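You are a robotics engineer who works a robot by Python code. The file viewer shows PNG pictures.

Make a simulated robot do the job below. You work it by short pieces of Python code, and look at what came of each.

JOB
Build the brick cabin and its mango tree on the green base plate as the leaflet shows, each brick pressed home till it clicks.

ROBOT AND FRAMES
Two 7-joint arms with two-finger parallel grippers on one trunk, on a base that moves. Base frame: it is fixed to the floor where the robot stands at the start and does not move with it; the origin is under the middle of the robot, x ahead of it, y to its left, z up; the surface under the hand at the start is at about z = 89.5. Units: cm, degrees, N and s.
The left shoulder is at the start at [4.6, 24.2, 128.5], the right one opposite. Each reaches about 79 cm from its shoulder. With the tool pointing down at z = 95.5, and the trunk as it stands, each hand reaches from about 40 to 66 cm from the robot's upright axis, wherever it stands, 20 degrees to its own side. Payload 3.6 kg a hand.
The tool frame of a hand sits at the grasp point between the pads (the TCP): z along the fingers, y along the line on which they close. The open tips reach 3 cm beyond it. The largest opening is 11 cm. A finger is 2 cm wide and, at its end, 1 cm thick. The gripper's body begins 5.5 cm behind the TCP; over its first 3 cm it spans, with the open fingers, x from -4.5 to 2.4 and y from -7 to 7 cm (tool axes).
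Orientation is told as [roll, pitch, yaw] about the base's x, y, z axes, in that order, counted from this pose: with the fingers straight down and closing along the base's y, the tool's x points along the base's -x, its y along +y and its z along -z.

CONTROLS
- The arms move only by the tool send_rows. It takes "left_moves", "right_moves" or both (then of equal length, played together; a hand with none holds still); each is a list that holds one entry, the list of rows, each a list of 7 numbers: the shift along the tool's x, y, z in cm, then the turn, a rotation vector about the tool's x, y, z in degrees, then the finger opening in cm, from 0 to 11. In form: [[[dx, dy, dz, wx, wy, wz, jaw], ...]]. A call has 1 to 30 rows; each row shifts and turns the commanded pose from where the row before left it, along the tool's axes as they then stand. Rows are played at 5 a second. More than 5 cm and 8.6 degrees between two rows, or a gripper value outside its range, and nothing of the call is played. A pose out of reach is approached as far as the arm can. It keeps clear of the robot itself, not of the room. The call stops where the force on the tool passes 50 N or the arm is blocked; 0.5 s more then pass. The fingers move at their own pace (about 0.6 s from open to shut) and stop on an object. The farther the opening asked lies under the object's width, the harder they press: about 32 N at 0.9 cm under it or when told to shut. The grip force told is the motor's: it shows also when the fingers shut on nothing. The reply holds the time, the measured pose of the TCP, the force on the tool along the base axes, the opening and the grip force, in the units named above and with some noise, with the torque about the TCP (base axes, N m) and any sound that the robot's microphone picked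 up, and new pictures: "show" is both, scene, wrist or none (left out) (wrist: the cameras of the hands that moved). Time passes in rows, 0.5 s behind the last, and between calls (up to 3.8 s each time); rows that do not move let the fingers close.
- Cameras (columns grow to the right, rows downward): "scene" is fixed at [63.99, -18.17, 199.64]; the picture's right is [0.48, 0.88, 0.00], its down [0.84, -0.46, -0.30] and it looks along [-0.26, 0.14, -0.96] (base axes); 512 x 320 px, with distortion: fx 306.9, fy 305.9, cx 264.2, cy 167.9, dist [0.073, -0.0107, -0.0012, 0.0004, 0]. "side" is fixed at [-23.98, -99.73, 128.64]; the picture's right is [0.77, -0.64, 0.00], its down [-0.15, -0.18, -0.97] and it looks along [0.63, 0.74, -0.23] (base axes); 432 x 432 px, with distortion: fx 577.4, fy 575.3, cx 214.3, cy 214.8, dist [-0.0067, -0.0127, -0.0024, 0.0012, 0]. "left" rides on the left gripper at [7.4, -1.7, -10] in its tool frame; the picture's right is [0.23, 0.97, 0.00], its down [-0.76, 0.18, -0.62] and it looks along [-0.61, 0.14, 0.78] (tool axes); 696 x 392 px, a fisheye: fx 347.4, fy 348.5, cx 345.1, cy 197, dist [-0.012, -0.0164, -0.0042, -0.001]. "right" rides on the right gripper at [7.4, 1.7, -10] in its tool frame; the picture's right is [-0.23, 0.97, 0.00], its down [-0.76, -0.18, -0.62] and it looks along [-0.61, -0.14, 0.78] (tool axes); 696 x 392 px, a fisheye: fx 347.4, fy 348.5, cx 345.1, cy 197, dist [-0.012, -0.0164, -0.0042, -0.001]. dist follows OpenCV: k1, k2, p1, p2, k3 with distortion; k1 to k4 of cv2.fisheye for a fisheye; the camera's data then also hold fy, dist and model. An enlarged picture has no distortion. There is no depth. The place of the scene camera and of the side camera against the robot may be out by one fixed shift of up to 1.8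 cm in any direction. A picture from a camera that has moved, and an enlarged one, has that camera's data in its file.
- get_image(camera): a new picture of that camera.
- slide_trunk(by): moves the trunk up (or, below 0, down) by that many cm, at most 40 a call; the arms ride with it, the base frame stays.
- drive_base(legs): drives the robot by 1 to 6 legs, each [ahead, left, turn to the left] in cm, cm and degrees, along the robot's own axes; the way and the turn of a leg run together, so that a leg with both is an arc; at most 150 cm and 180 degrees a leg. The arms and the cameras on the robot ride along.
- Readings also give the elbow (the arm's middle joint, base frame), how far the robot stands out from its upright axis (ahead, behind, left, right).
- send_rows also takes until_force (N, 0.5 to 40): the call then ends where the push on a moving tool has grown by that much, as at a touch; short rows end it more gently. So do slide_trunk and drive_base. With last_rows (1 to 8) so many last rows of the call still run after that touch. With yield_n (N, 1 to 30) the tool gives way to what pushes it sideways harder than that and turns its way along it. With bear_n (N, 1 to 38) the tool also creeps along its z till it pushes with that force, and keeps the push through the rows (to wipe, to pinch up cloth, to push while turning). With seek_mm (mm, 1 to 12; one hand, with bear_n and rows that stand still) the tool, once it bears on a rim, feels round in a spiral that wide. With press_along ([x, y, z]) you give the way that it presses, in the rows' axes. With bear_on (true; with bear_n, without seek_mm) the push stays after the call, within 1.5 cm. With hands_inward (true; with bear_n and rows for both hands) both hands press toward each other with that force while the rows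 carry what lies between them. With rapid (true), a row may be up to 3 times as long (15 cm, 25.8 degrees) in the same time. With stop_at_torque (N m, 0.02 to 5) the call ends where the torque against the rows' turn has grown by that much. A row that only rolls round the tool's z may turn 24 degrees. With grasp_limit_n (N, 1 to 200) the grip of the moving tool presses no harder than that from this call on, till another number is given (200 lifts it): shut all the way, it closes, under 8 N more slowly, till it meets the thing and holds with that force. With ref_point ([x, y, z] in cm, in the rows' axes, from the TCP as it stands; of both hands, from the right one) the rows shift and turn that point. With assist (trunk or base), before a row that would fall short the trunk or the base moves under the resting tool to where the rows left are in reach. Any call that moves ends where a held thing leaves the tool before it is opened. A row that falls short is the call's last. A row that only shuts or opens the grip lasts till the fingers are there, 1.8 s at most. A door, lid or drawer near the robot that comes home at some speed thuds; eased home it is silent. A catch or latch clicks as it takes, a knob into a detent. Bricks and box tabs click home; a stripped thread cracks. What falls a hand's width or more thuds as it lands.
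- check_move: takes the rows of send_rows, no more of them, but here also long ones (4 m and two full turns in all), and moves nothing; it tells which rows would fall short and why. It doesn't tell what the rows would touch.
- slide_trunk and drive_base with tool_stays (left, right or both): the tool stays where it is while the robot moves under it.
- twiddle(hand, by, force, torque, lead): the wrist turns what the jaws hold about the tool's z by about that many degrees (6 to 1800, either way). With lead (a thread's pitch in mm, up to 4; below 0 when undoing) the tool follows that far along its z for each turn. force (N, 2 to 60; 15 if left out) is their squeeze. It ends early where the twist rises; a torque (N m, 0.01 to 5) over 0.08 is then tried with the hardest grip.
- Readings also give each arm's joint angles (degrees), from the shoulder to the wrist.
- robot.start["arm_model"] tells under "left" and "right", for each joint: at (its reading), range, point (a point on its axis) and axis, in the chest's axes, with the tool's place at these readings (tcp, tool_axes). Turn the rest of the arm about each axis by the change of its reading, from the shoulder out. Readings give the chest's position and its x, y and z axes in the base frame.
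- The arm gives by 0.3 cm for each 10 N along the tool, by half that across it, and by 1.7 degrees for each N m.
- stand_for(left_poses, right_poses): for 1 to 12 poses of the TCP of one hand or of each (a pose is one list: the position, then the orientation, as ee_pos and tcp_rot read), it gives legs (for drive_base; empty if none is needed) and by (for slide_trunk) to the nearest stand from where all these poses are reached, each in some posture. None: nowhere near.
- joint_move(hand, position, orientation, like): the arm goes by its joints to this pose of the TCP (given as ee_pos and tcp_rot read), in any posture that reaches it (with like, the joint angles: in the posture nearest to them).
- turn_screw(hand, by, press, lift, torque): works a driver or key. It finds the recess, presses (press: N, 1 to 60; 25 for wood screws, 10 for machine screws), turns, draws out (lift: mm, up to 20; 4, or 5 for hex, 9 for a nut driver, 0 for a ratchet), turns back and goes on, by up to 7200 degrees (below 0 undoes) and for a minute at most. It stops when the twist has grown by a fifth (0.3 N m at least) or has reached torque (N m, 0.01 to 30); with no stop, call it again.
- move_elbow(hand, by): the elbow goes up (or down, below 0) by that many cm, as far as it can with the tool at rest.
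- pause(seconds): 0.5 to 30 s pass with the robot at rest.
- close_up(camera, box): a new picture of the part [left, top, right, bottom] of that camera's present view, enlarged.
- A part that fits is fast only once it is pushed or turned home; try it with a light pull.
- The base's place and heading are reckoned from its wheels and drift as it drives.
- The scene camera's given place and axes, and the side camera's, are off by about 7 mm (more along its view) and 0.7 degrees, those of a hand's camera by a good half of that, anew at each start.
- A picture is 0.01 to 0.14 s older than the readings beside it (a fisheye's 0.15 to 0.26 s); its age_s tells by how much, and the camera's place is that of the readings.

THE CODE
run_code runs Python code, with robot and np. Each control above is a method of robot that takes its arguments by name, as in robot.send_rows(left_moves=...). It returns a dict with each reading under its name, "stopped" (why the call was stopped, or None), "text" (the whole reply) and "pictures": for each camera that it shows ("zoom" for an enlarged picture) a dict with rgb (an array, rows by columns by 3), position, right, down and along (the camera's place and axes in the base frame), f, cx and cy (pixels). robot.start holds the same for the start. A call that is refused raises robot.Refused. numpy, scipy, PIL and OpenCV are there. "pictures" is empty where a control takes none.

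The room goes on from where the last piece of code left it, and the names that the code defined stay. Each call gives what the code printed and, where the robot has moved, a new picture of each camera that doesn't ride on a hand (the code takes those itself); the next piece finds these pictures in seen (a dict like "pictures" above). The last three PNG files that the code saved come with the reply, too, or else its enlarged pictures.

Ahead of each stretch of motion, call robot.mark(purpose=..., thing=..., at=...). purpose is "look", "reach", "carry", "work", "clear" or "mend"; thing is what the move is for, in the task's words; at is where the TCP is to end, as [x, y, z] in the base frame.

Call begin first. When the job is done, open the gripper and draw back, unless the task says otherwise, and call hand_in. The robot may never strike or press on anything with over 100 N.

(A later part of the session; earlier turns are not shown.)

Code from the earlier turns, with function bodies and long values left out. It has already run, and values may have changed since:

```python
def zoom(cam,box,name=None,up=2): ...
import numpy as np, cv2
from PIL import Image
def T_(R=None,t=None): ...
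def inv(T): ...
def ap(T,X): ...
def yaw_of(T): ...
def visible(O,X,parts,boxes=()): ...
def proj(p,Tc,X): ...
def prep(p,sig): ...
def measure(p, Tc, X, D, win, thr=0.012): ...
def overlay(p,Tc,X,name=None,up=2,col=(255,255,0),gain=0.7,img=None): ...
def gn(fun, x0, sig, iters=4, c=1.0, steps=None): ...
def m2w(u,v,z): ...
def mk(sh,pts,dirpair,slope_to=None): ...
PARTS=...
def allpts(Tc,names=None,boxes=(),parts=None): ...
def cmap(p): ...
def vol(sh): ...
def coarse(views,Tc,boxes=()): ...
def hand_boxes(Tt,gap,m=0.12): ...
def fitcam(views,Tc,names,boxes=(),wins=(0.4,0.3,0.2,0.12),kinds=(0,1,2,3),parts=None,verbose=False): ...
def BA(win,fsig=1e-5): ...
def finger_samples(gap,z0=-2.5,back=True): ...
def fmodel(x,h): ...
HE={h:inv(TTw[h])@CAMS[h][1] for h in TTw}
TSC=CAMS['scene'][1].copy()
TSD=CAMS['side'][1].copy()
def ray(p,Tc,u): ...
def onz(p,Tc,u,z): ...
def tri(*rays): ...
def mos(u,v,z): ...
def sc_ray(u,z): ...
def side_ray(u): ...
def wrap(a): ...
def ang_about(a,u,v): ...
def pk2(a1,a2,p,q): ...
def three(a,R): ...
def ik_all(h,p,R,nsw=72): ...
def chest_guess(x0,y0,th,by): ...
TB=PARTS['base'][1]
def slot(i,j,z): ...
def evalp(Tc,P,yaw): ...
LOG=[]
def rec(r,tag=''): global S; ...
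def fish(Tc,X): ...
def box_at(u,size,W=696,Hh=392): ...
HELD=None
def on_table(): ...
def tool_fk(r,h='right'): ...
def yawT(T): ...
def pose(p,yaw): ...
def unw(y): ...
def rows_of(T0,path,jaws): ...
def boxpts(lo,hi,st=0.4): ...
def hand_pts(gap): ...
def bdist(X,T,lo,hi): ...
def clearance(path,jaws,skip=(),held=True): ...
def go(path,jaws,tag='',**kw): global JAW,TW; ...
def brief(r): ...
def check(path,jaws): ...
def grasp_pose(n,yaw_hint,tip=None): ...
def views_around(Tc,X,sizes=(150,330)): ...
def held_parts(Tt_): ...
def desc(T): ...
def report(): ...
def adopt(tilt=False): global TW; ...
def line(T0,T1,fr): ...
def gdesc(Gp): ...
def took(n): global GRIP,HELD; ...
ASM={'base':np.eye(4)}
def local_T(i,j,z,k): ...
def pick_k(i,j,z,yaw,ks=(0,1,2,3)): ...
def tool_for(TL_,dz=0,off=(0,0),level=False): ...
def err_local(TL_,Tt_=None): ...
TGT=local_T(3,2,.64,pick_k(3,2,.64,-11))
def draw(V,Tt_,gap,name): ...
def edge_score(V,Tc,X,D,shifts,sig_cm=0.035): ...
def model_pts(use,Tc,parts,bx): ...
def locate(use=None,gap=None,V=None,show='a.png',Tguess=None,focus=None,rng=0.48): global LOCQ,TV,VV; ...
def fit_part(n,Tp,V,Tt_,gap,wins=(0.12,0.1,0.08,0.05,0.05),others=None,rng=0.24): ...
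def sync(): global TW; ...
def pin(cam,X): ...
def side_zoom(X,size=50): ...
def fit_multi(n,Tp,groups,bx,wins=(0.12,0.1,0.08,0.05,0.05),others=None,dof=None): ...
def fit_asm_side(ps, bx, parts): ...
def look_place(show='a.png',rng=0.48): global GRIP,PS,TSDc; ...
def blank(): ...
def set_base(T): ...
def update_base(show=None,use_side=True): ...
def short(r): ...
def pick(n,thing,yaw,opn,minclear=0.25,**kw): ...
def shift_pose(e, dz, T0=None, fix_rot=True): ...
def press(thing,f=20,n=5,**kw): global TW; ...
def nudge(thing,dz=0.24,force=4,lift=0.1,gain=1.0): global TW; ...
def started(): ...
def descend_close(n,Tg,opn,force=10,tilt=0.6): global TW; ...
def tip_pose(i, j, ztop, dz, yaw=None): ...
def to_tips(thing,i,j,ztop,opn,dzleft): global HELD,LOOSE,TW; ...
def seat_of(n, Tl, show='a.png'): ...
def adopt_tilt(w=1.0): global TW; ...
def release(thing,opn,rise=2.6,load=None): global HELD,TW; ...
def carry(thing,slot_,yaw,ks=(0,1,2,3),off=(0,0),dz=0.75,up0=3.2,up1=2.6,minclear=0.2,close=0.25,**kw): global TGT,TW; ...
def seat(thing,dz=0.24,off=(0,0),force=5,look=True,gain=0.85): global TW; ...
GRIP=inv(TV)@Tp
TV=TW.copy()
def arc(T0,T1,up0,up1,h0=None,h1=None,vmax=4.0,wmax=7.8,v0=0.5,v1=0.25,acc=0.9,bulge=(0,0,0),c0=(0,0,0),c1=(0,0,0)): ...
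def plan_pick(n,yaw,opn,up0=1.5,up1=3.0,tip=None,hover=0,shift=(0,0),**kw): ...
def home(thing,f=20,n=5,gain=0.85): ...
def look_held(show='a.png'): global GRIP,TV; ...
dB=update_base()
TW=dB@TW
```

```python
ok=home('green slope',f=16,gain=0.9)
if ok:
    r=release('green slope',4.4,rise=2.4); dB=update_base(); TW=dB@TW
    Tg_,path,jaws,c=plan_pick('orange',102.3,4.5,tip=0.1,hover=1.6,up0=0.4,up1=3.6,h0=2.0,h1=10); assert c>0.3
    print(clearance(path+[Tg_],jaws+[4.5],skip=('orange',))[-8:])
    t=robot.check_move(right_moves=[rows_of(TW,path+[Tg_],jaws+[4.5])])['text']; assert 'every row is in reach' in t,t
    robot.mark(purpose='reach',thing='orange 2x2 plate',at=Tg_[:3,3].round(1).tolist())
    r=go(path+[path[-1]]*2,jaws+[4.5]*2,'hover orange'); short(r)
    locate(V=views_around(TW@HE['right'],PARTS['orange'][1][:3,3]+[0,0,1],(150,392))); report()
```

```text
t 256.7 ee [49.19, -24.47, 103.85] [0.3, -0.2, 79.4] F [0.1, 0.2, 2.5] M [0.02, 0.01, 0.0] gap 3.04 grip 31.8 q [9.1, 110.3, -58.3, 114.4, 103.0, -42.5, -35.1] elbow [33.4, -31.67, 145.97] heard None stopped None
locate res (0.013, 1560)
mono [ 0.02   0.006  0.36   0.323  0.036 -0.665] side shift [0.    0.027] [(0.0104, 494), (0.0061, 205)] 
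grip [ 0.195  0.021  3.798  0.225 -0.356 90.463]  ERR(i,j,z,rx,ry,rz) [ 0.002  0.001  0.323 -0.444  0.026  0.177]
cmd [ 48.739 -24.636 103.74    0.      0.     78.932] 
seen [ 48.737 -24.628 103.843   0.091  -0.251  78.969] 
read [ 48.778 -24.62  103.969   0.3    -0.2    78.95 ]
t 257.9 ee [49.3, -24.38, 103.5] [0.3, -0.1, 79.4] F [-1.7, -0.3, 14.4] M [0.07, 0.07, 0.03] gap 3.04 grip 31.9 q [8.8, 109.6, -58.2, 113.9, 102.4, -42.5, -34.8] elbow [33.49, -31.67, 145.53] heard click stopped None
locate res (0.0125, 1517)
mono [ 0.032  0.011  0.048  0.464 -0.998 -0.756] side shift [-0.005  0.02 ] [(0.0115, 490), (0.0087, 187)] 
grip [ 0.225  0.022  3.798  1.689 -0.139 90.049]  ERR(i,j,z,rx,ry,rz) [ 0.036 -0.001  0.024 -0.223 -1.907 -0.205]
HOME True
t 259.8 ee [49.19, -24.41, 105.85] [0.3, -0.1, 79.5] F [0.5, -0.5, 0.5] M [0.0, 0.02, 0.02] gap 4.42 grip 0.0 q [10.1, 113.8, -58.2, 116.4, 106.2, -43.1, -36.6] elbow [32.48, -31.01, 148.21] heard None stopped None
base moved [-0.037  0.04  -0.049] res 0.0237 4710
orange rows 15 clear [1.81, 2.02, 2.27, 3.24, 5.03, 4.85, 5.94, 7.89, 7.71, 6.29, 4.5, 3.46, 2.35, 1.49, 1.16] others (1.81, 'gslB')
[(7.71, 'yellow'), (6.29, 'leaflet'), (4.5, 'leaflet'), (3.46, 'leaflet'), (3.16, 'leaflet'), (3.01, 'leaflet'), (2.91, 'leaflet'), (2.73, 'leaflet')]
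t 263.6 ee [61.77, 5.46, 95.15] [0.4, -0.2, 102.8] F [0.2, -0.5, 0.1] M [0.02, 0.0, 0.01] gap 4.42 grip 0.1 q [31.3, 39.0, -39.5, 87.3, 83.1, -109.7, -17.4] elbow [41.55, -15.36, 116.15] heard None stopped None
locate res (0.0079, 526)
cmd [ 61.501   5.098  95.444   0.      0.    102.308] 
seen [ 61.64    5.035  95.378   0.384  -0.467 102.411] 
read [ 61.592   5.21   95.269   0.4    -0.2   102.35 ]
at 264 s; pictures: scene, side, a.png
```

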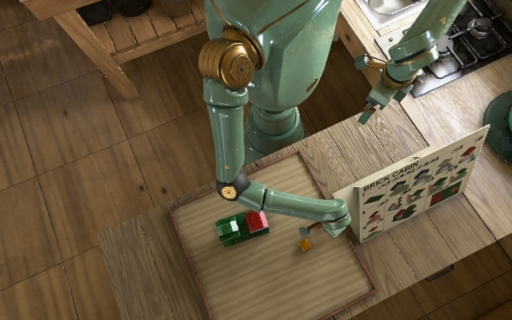

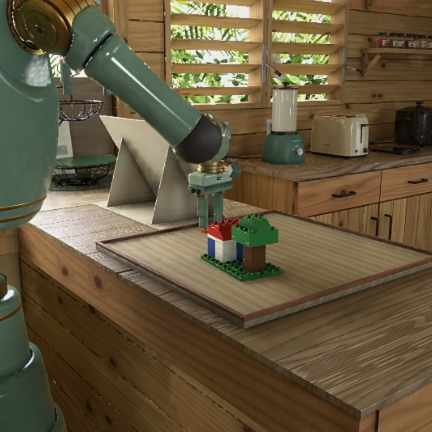

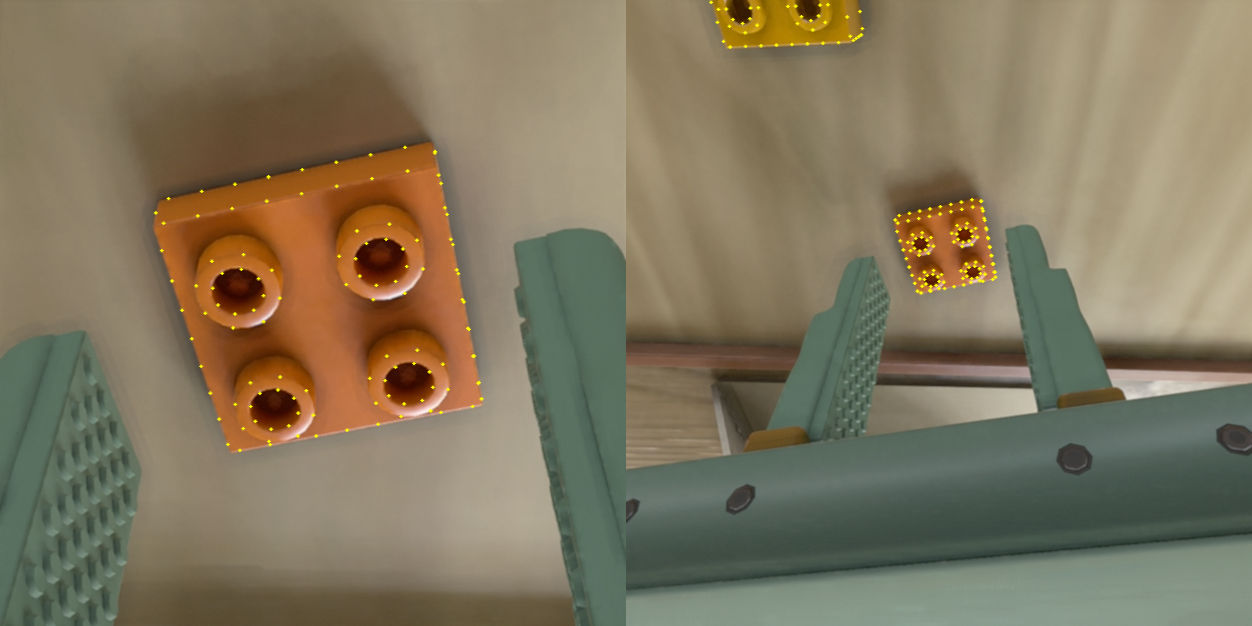

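```python
p=side_zoom(slot(8,3,9.0),52)
X=allpts(TSD,['gslA','gslB','green4A','green4B','gplate'])
Image.fromarray(np.hstack([overlay(p,TSD,X[:0],up=2,gain=0.6),overlay(p,TSD,X[::2],up=2,gain=0.6)])).save('a.png')
```

```text
at 264 s; pictures: a.png
```

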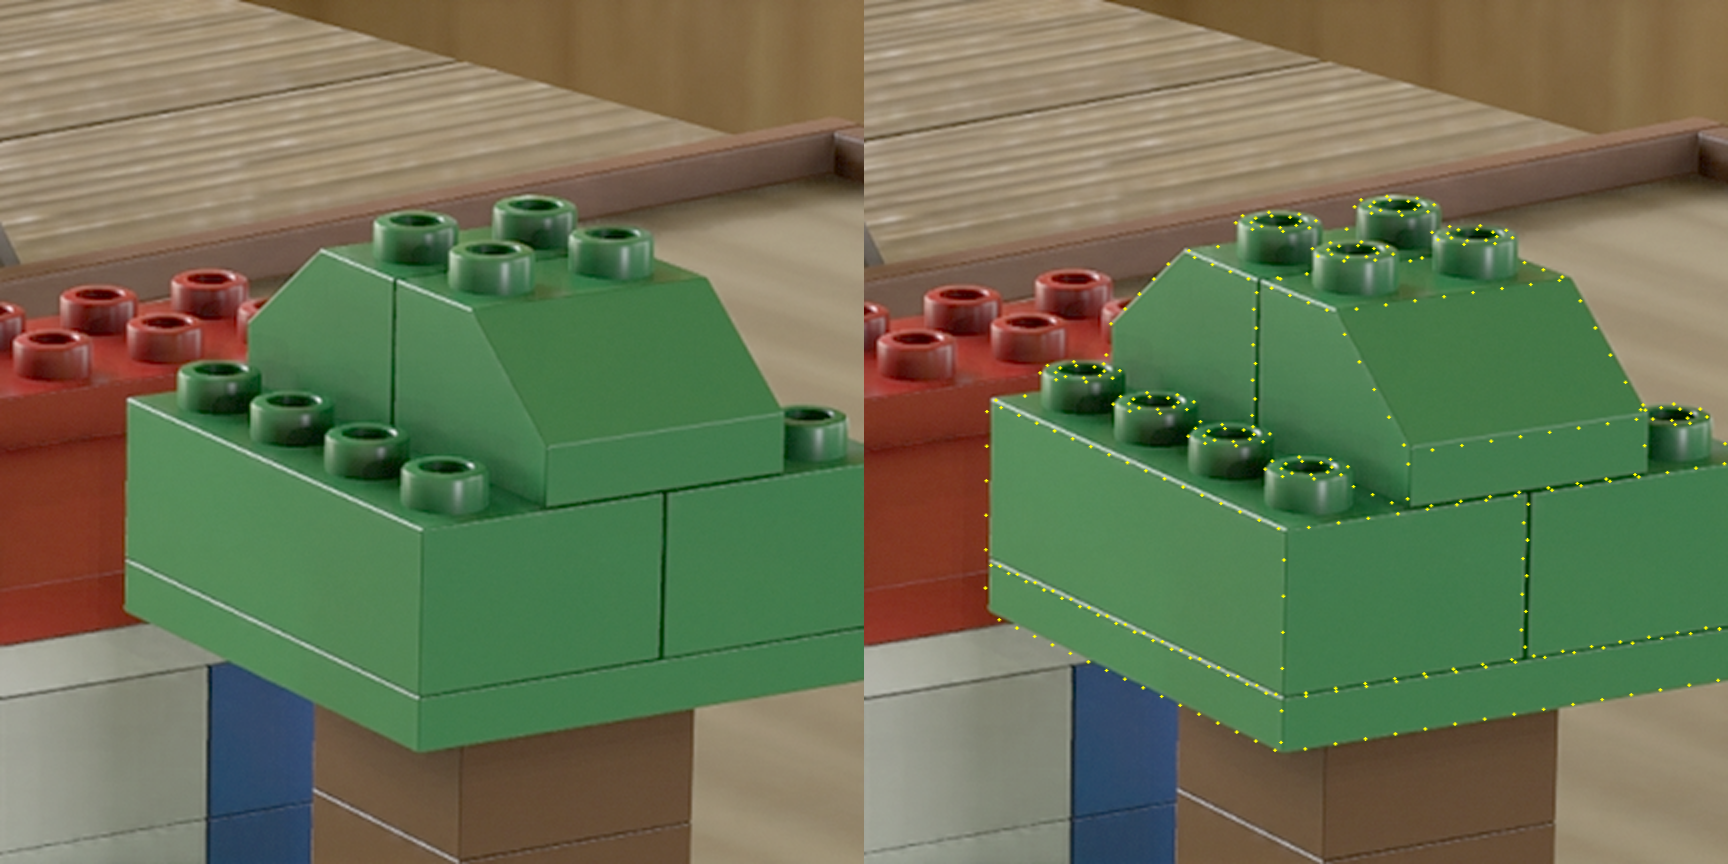

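```python
r=descend_close('orange',Tg_,4.5,tilt=0.6)
assert not r['stopped']
took('orange'); look_held(); report()
assert 2.9<S['right_finger_gap']<3.25 and abs(GRIP[0,3])<0.35 and GRIP[2,3]<3.35
r=carry('orange 2x2 plate',(8,3,10.88),79,dz=0.8,up0=2.5,up1=1.0,h0=11,h1=3.5,c0=(0,-3,0))
```

```text
t 266.0 ee [61.65, 5.34, 93.7] [-0.1, 0.0, 102.8] F [0.0, -0.1, 0.6] M [0.0, -0.02, 0.03] gap 3.07 grip 32.2 q [29.8, 37.6, -38.7, 85.7, 79.8, -107.8, -19.3] elbow [41.22, -14.87, 115.69] heard None stopped None
grip [  0.077   0.015   3.009  -0.126  -0.24  179.849] res 0.008 644
cmd [ 61.501   5.098  93.844   0.      0.    102.308] 
seen [ 61.489   5.151  93.792   0.      0.    102.308] 
read [ 61.471   5.091  93.819  -0.1     0.    102.35 ]
rows 15 to [ 49.046 -23.121 105.45    0.      0.     79.36 ] clear [2.75, 3.14, 4.49, 6.04, 7.73, 6.63, 5.53, 5.26, 4.99, 3.41, 2.84, 2.49, 1.84, 0.87, 0.37] (0.37, 'gslA')
t 269.7 ee [49.3, -22.86, 105.51] [0.1, 0.3, 79.8] F [-0.1, 1.1, -0.5] M [0.0, -0.03, 0.01] gap 3.07 grip 31.6 q [5.5, 113.5, -53.4, 118.2, 102.7, -42.7, -31.4] elbow [33.54, -30.68, 147.4] heard None stopped None
locate res (0.0137, 1595)
mono [ 0.017 -0.221  0.93  -0.418  0.012  0.129] side shift [-0.018  0.029] [(0.0081, 612), (0.0098, 243)] 
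grip [   0.05     0.02     3.019   -0.201    0.382 -179.92 ]  ERR(i,j,z,rx,ry,rz) [-0.008 -0.214  0.891 -0.173 -0.033  0.112]
cmd [ 49.046 -23.121 105.45    0.      0.     79.36 ] 
seen [ 48.84  -23.079 105.55   -0.028   0.415  79.24 ] 
read [ 48.9   -23.011 105.629   0.1     0.3    79.35 ]
at 270 s; pictures: scene, side, a.png
```

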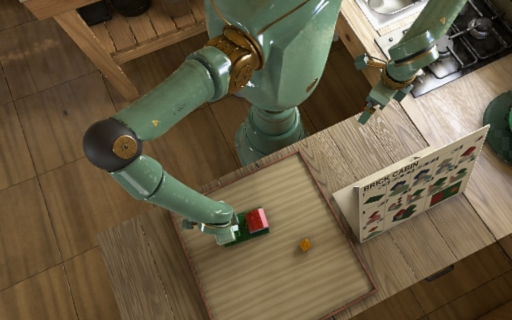

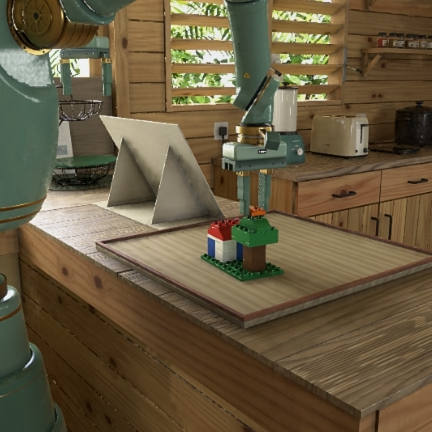

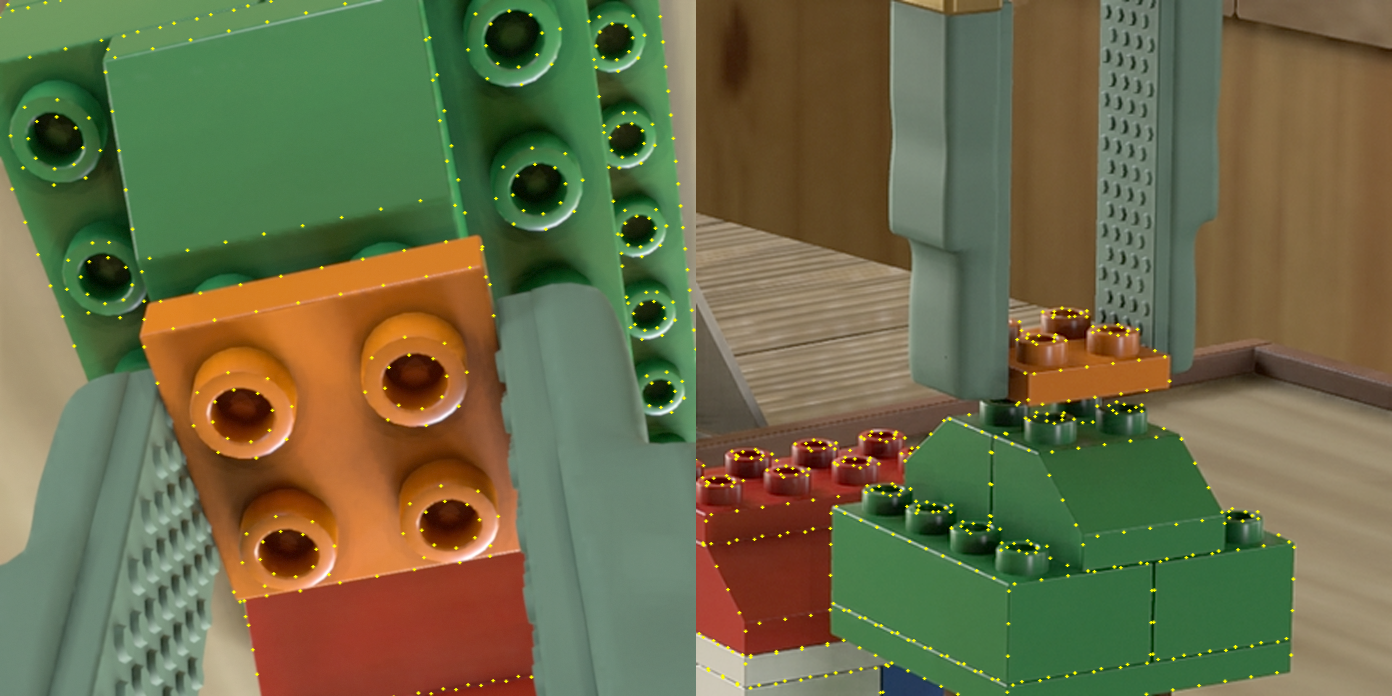

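```python
ok=home('orange 2x2 plate',f=16,n=6,gain=0.87)
```

```text
t 271.3 ee [49.44, -22.95, 104.94] [0.0, 0.4, 79.8] F [-0.2, -1.4, 3.6] M [0.02, -0.02, 0.04] gap 3.07 grip 31.6 q [5.0, 112.3, -53.1, 117.2, 101.9, -42.9, -31.0] elbow [34.04, -31.19, 147.31] heard None stopped None
locate res (0.0135, 1560)
mono [ 0.016  0.014  0.36  -0.375  0.046  0.004] side shift [-0.048  0.019] [(0.0076, 610), (0.0111, 243)] 
grip [   0.057    0.021    3.01    -0.31     0.381 -179.777]  ERR(i,j,z,rx,ry,rz) [ 0.004  0.017  0.338 -0.231 -0.049  0.085]
cmd [ 49.021 -23.121 104.899   0.      0.     79.128] 
seen [ 49.065 -23.127 104.988  -0.081   0.429  79.07 ] 
read [ 49.04  -23.102 105.059   0.      0.4    79.35 ]
t 272.7 ee [49.48, -22.91, 104.7] [-0.2, 0.4, 79.8] F [-0.4, -2.2, 17.4] M [0.0, 0.07, 0.05] gap 3.07 grip 32.1 q [4.7, 111.5, -52.9, 116.8, 101.1, -43.0, -30.5] elbow [34.21, -30.91, 146.54] heard click stopped None
locate res (0.0136, 1602)
mono [ 0.016  0.015 -0.017 -0.041 -0.58  -0.104] side shift [-0.036  0.018] [(0.008, 607), (0.0112, 241)] 
grip [  0.072   0.022   3.006  -0.199  -0.347 179.965]  ERR(i,j,z,rx,ry,rz) [ 0.016  0.012 -0.015 -0.061 -0.709 -0.132]
HOME True
at 273 s; pictures: scene, side, a.png
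```

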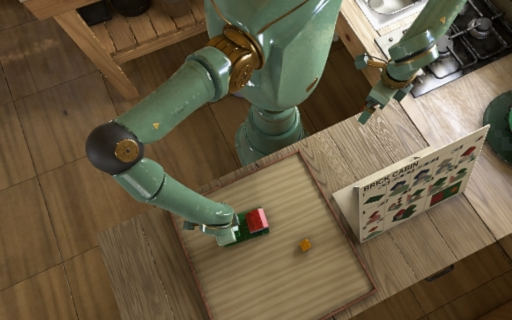

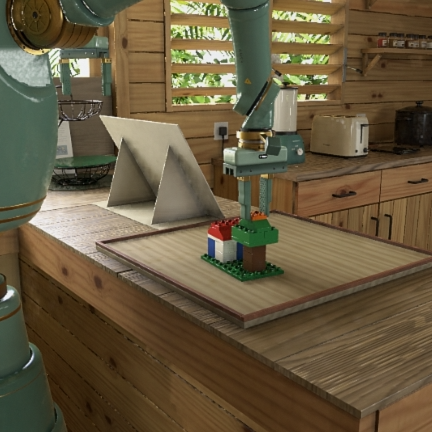

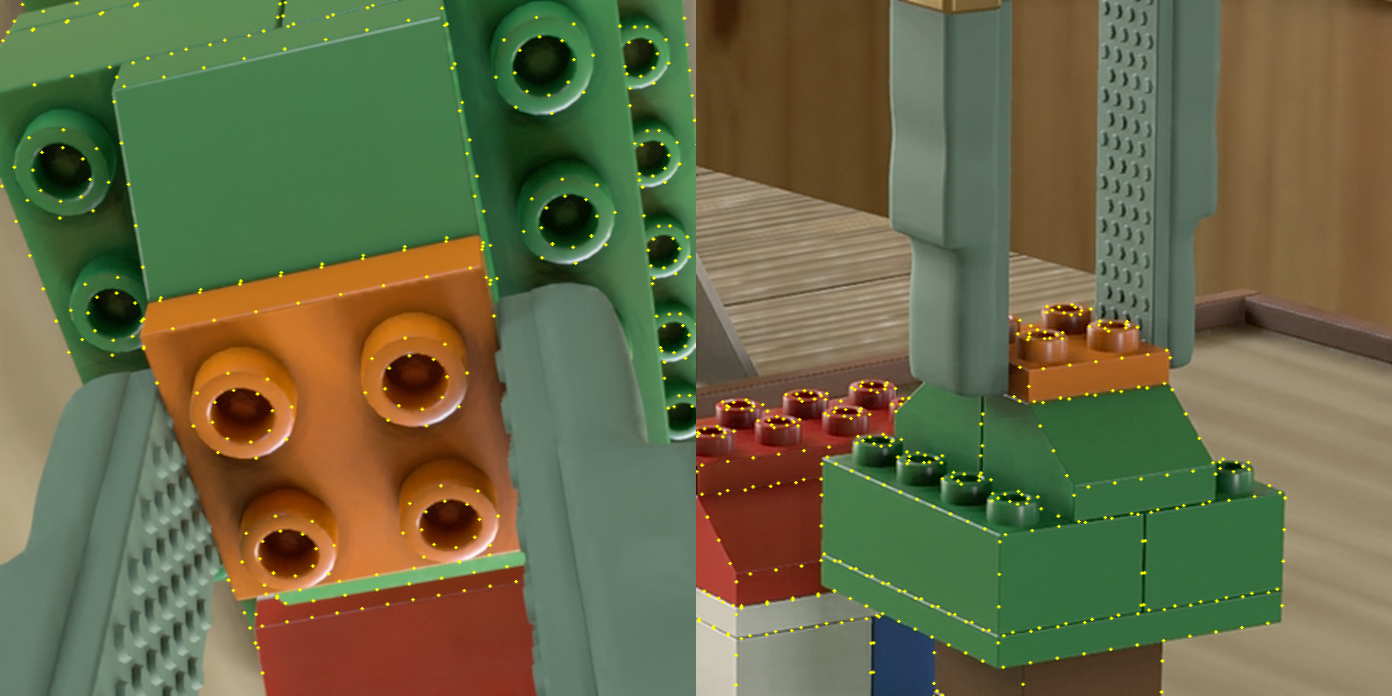

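```python
adopt(); T0=TW.copy(); TW=T_(None,[0,0,-0.037*S['right_force'][2]])@TW
ASM['orange']=TGT.copy(); HELD=None; set_base(PARTS['base'][1])
Tl=T_(None,[0,0,-0.05])@T0; Te=pose([49,-40,117],70)
tail=arc(T0,Te,3.0,0.0,h0=5,h1=-0.5,v1=0.6)
path=[Tl,Tl,T0]+tail; jaws=[0.0,4.5,6.0]+[min(11,7.0+k) for k in range(len(tail))]
cl=clearance(tail,jaws[3:]); print(cl); assert min(cl)[0]>0.8
t=robot.check_move(right_moves=[rows_of(TW,path,jaws)])['text']; assert 'every row is in reach' in t,t
robot.mark(purpose='clear',thing='orange 2x2 plate',at=[49,-40,117])
r=go(path+[Te],jaws+[11],'draw back'); short(r)
dB=update_base()
p1=side_zoom(slot(5,3,5.5),112); u=pin('scene',slot(5,3,5))[0]; p2=zoom('scene',[int(u[0]-44),int(u[1]-28),int(u[0]+44),int(u[1]+28)])
Image.fromarray(overlay(p1,TSD,np.zeros((0,3)),up=2.5,gain=0.65)).save('a.png'); Image.fromarray(overlay(p2,TSC,np.zeros((0,3)),up=2,gain=0.65)).save('b.png')
print('base now',PARTS['base'][1][:3,3],yaw_of(PARTS['base'][1]),'start',TB[:3,3],yaw_of(TB))
print('clicks',[t for t,r in LOG if r.get('heard')],set(str(r.get('heard')) for t,r in LOG))
Vs=[side_zoom(slot(i,3,z),66) for i in (2,8) for z in (3,8)]
for n in ASM:
    if n=='base': continue
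    Tp,q=fit_multi(n,PARTS[n][1].copy(),[(Vs,TSD,1.0),([p2],TSC,1.0)],[],wins=(0.1,0.06),dof=(1e-3,1e-3,.2,1e-3,1e-3,1e-3))
    print(n,round(Tp[2,3]-PARTS[n][1][2,3],3),end='; ')
```

```text
[(1.88, 'orange'), (2.98, 'orange'), (4.75, 'orange'), (6.47, 'orange'), (8.56, 'orange'), (10.56, 'gslB'), (12.29, 'gslB'), (13.86, 'gslB'), (15.17, 'gslB'), (16.15, 'gslB'), (16.81, 'gslB')]
t 276.4 ee [49.58, -39.84, 116.91] [-0.3, -0.1, 70.4] F [-0.6, 0.6, -0.4] M [-0.01, 0.02, 0.01] gap 10.98 grip 0.1 q [27.3, 124.5, -70.8, 93.0, 143.5, -62.9, -68.4] elbow [26.41, -31.37, 151.64] heard None stopped None
base moved [ 0.092 -0.024  0.205] res 0.0232 5745
base now [ 49.874 -18.565  90.761] -100.58671874367303 start [ 48.957 -18.495  90.761] -101.0434512235969
clicks ['press whiteN', 'press blueB', 'press blue4A', 'press whiteF', 'press blueA', 'press blue4B', 'tip press wplate 3', 'press redN', 'press redF', 'press rplate', 'press brownC', 'press brownB', 'press brownA', 'press gplate', 'press green4A', 'press green4B', 'press gslA', 'press gslB', 'press orange'] {'click', 'None'}
whiteN 0.002; blueB -0.021; blue4A 0.002; whiteF 0.011; blueA -0.033; blue4B 0.005; wplate 0.036; redN 0.03; redF -0.003; rplate 0.03; brownC -0.005; brownB -0.015; brownA 0.004; gplate -0.004; green4A 0.001; green4B 0.012; gslA -0.009; gslB 0.041; orange 0.014;
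at 276 s; pictures: scene, side, a.png, b.png
```

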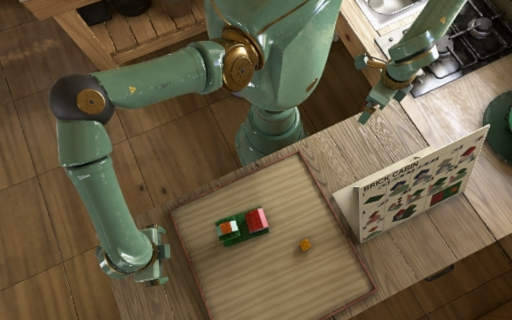

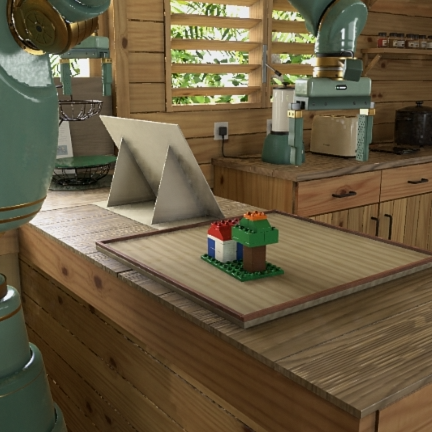

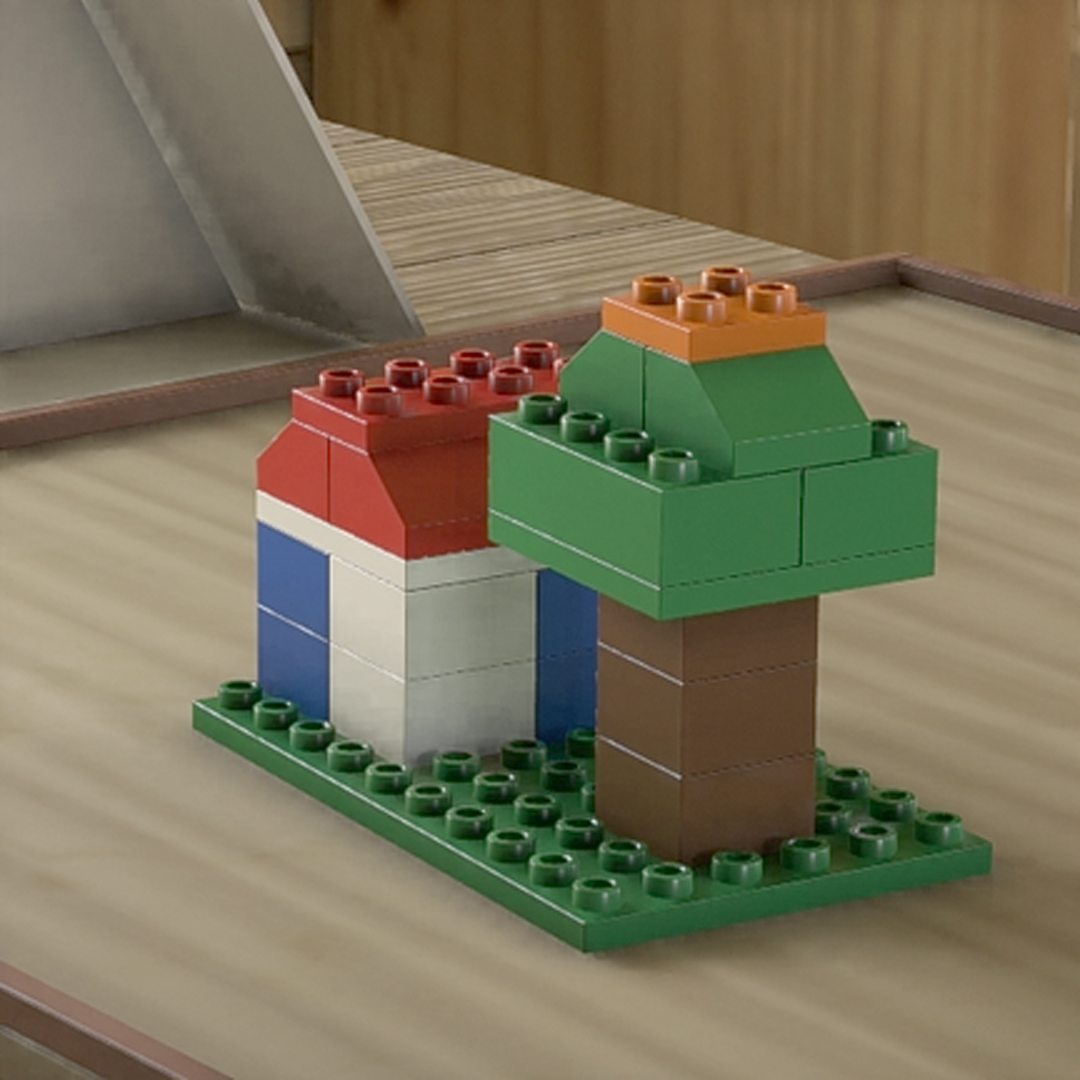

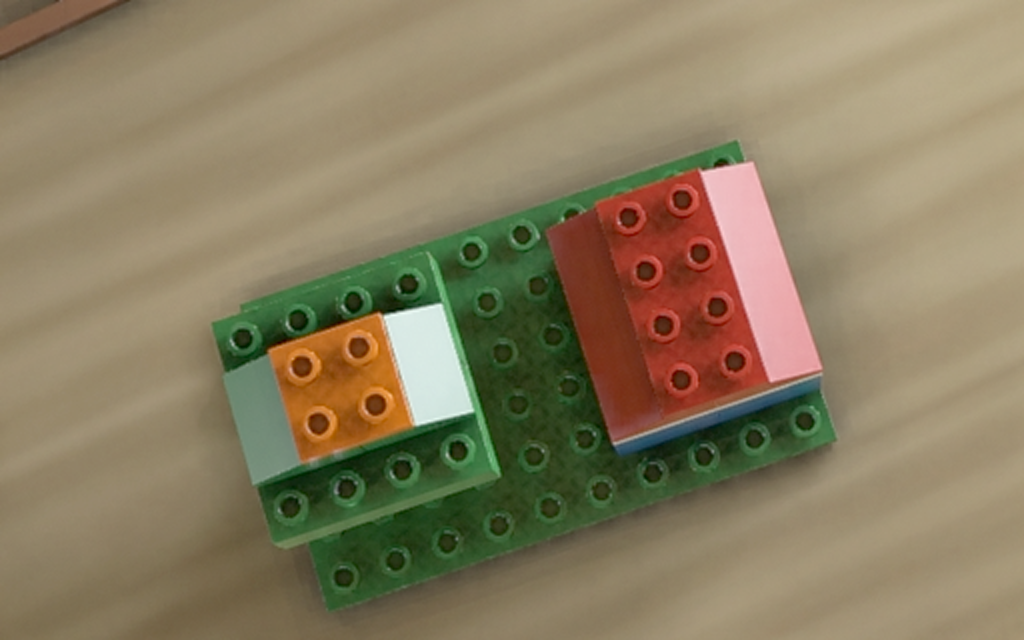

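```python
from PIL import Image
a=robot.get_image(camera="side"); b=robot.get_image(camera="scene")
Image.fromarray(a["pictures"]["side"]["rgb"]).resize((864,864),Image.LANCZOS).save("final_side.png")
Image.fromarray(b["pictures"]["scene"]["rgb"]).resize((1280,800),Image.LANCZOS).save("final_scene.png")
print(b["text"][:1500])
```

```text
taken
at 276 s; pictures: final_side.png, final_scene.png
```

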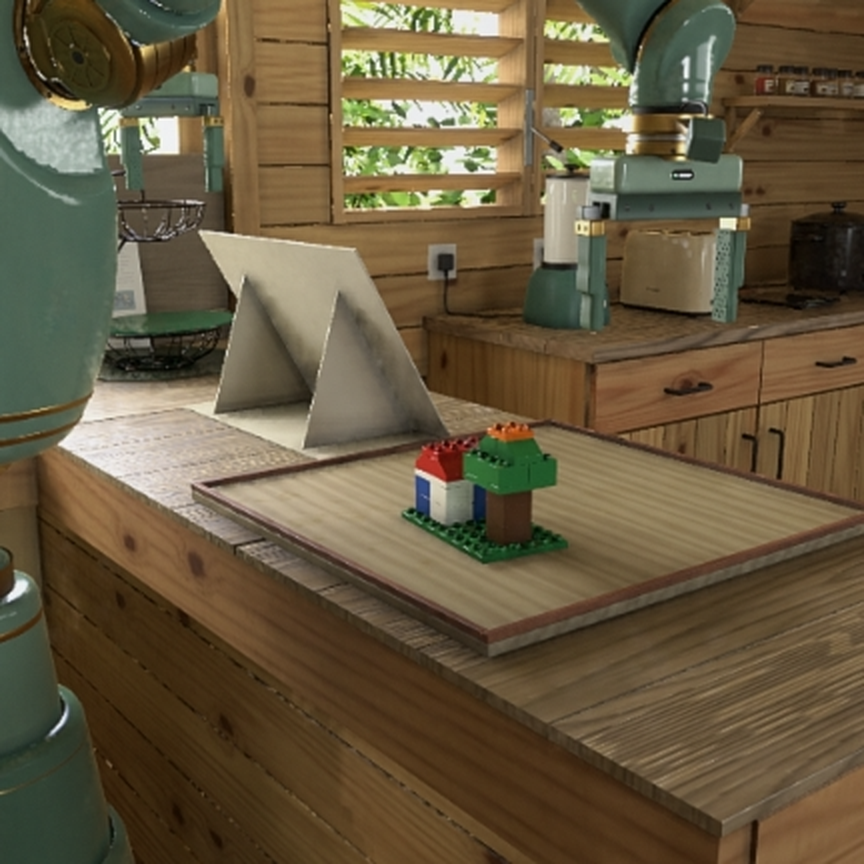

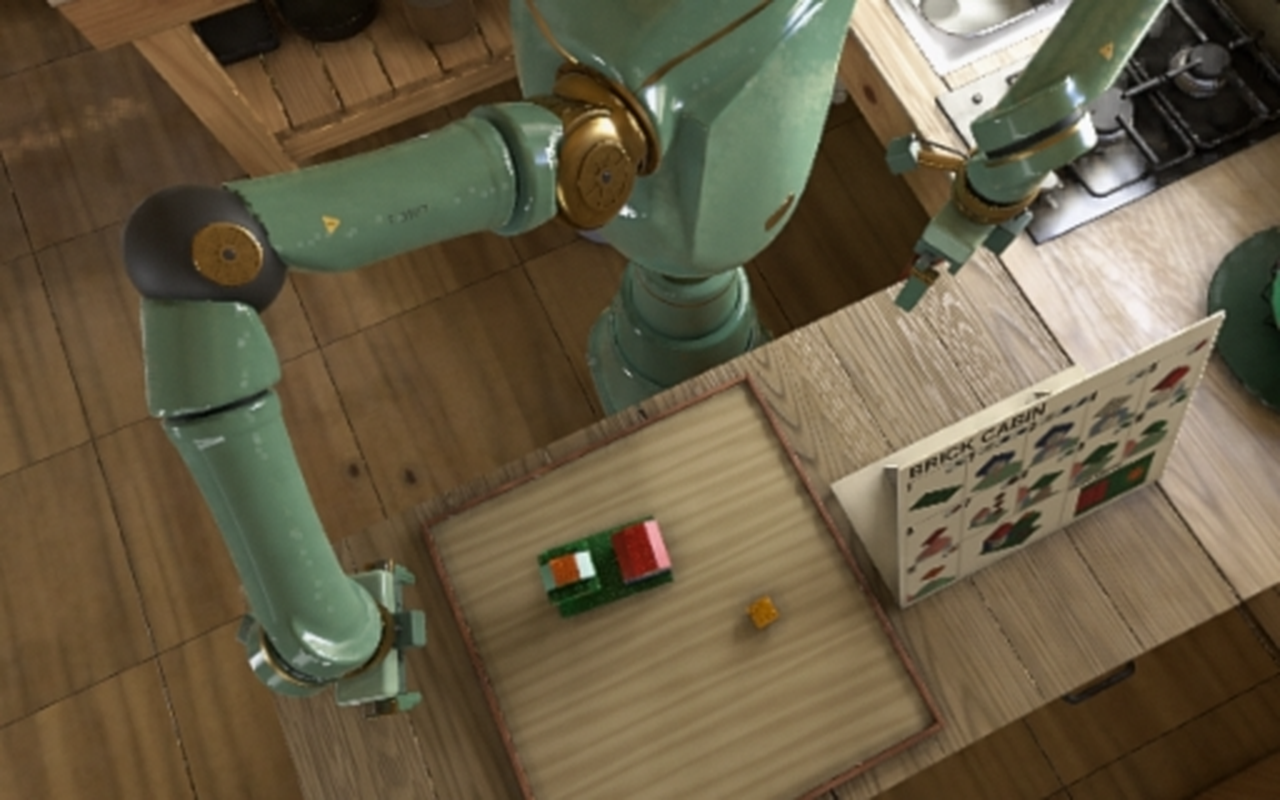

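Request:
hand_in()

```text
Handed in.
```

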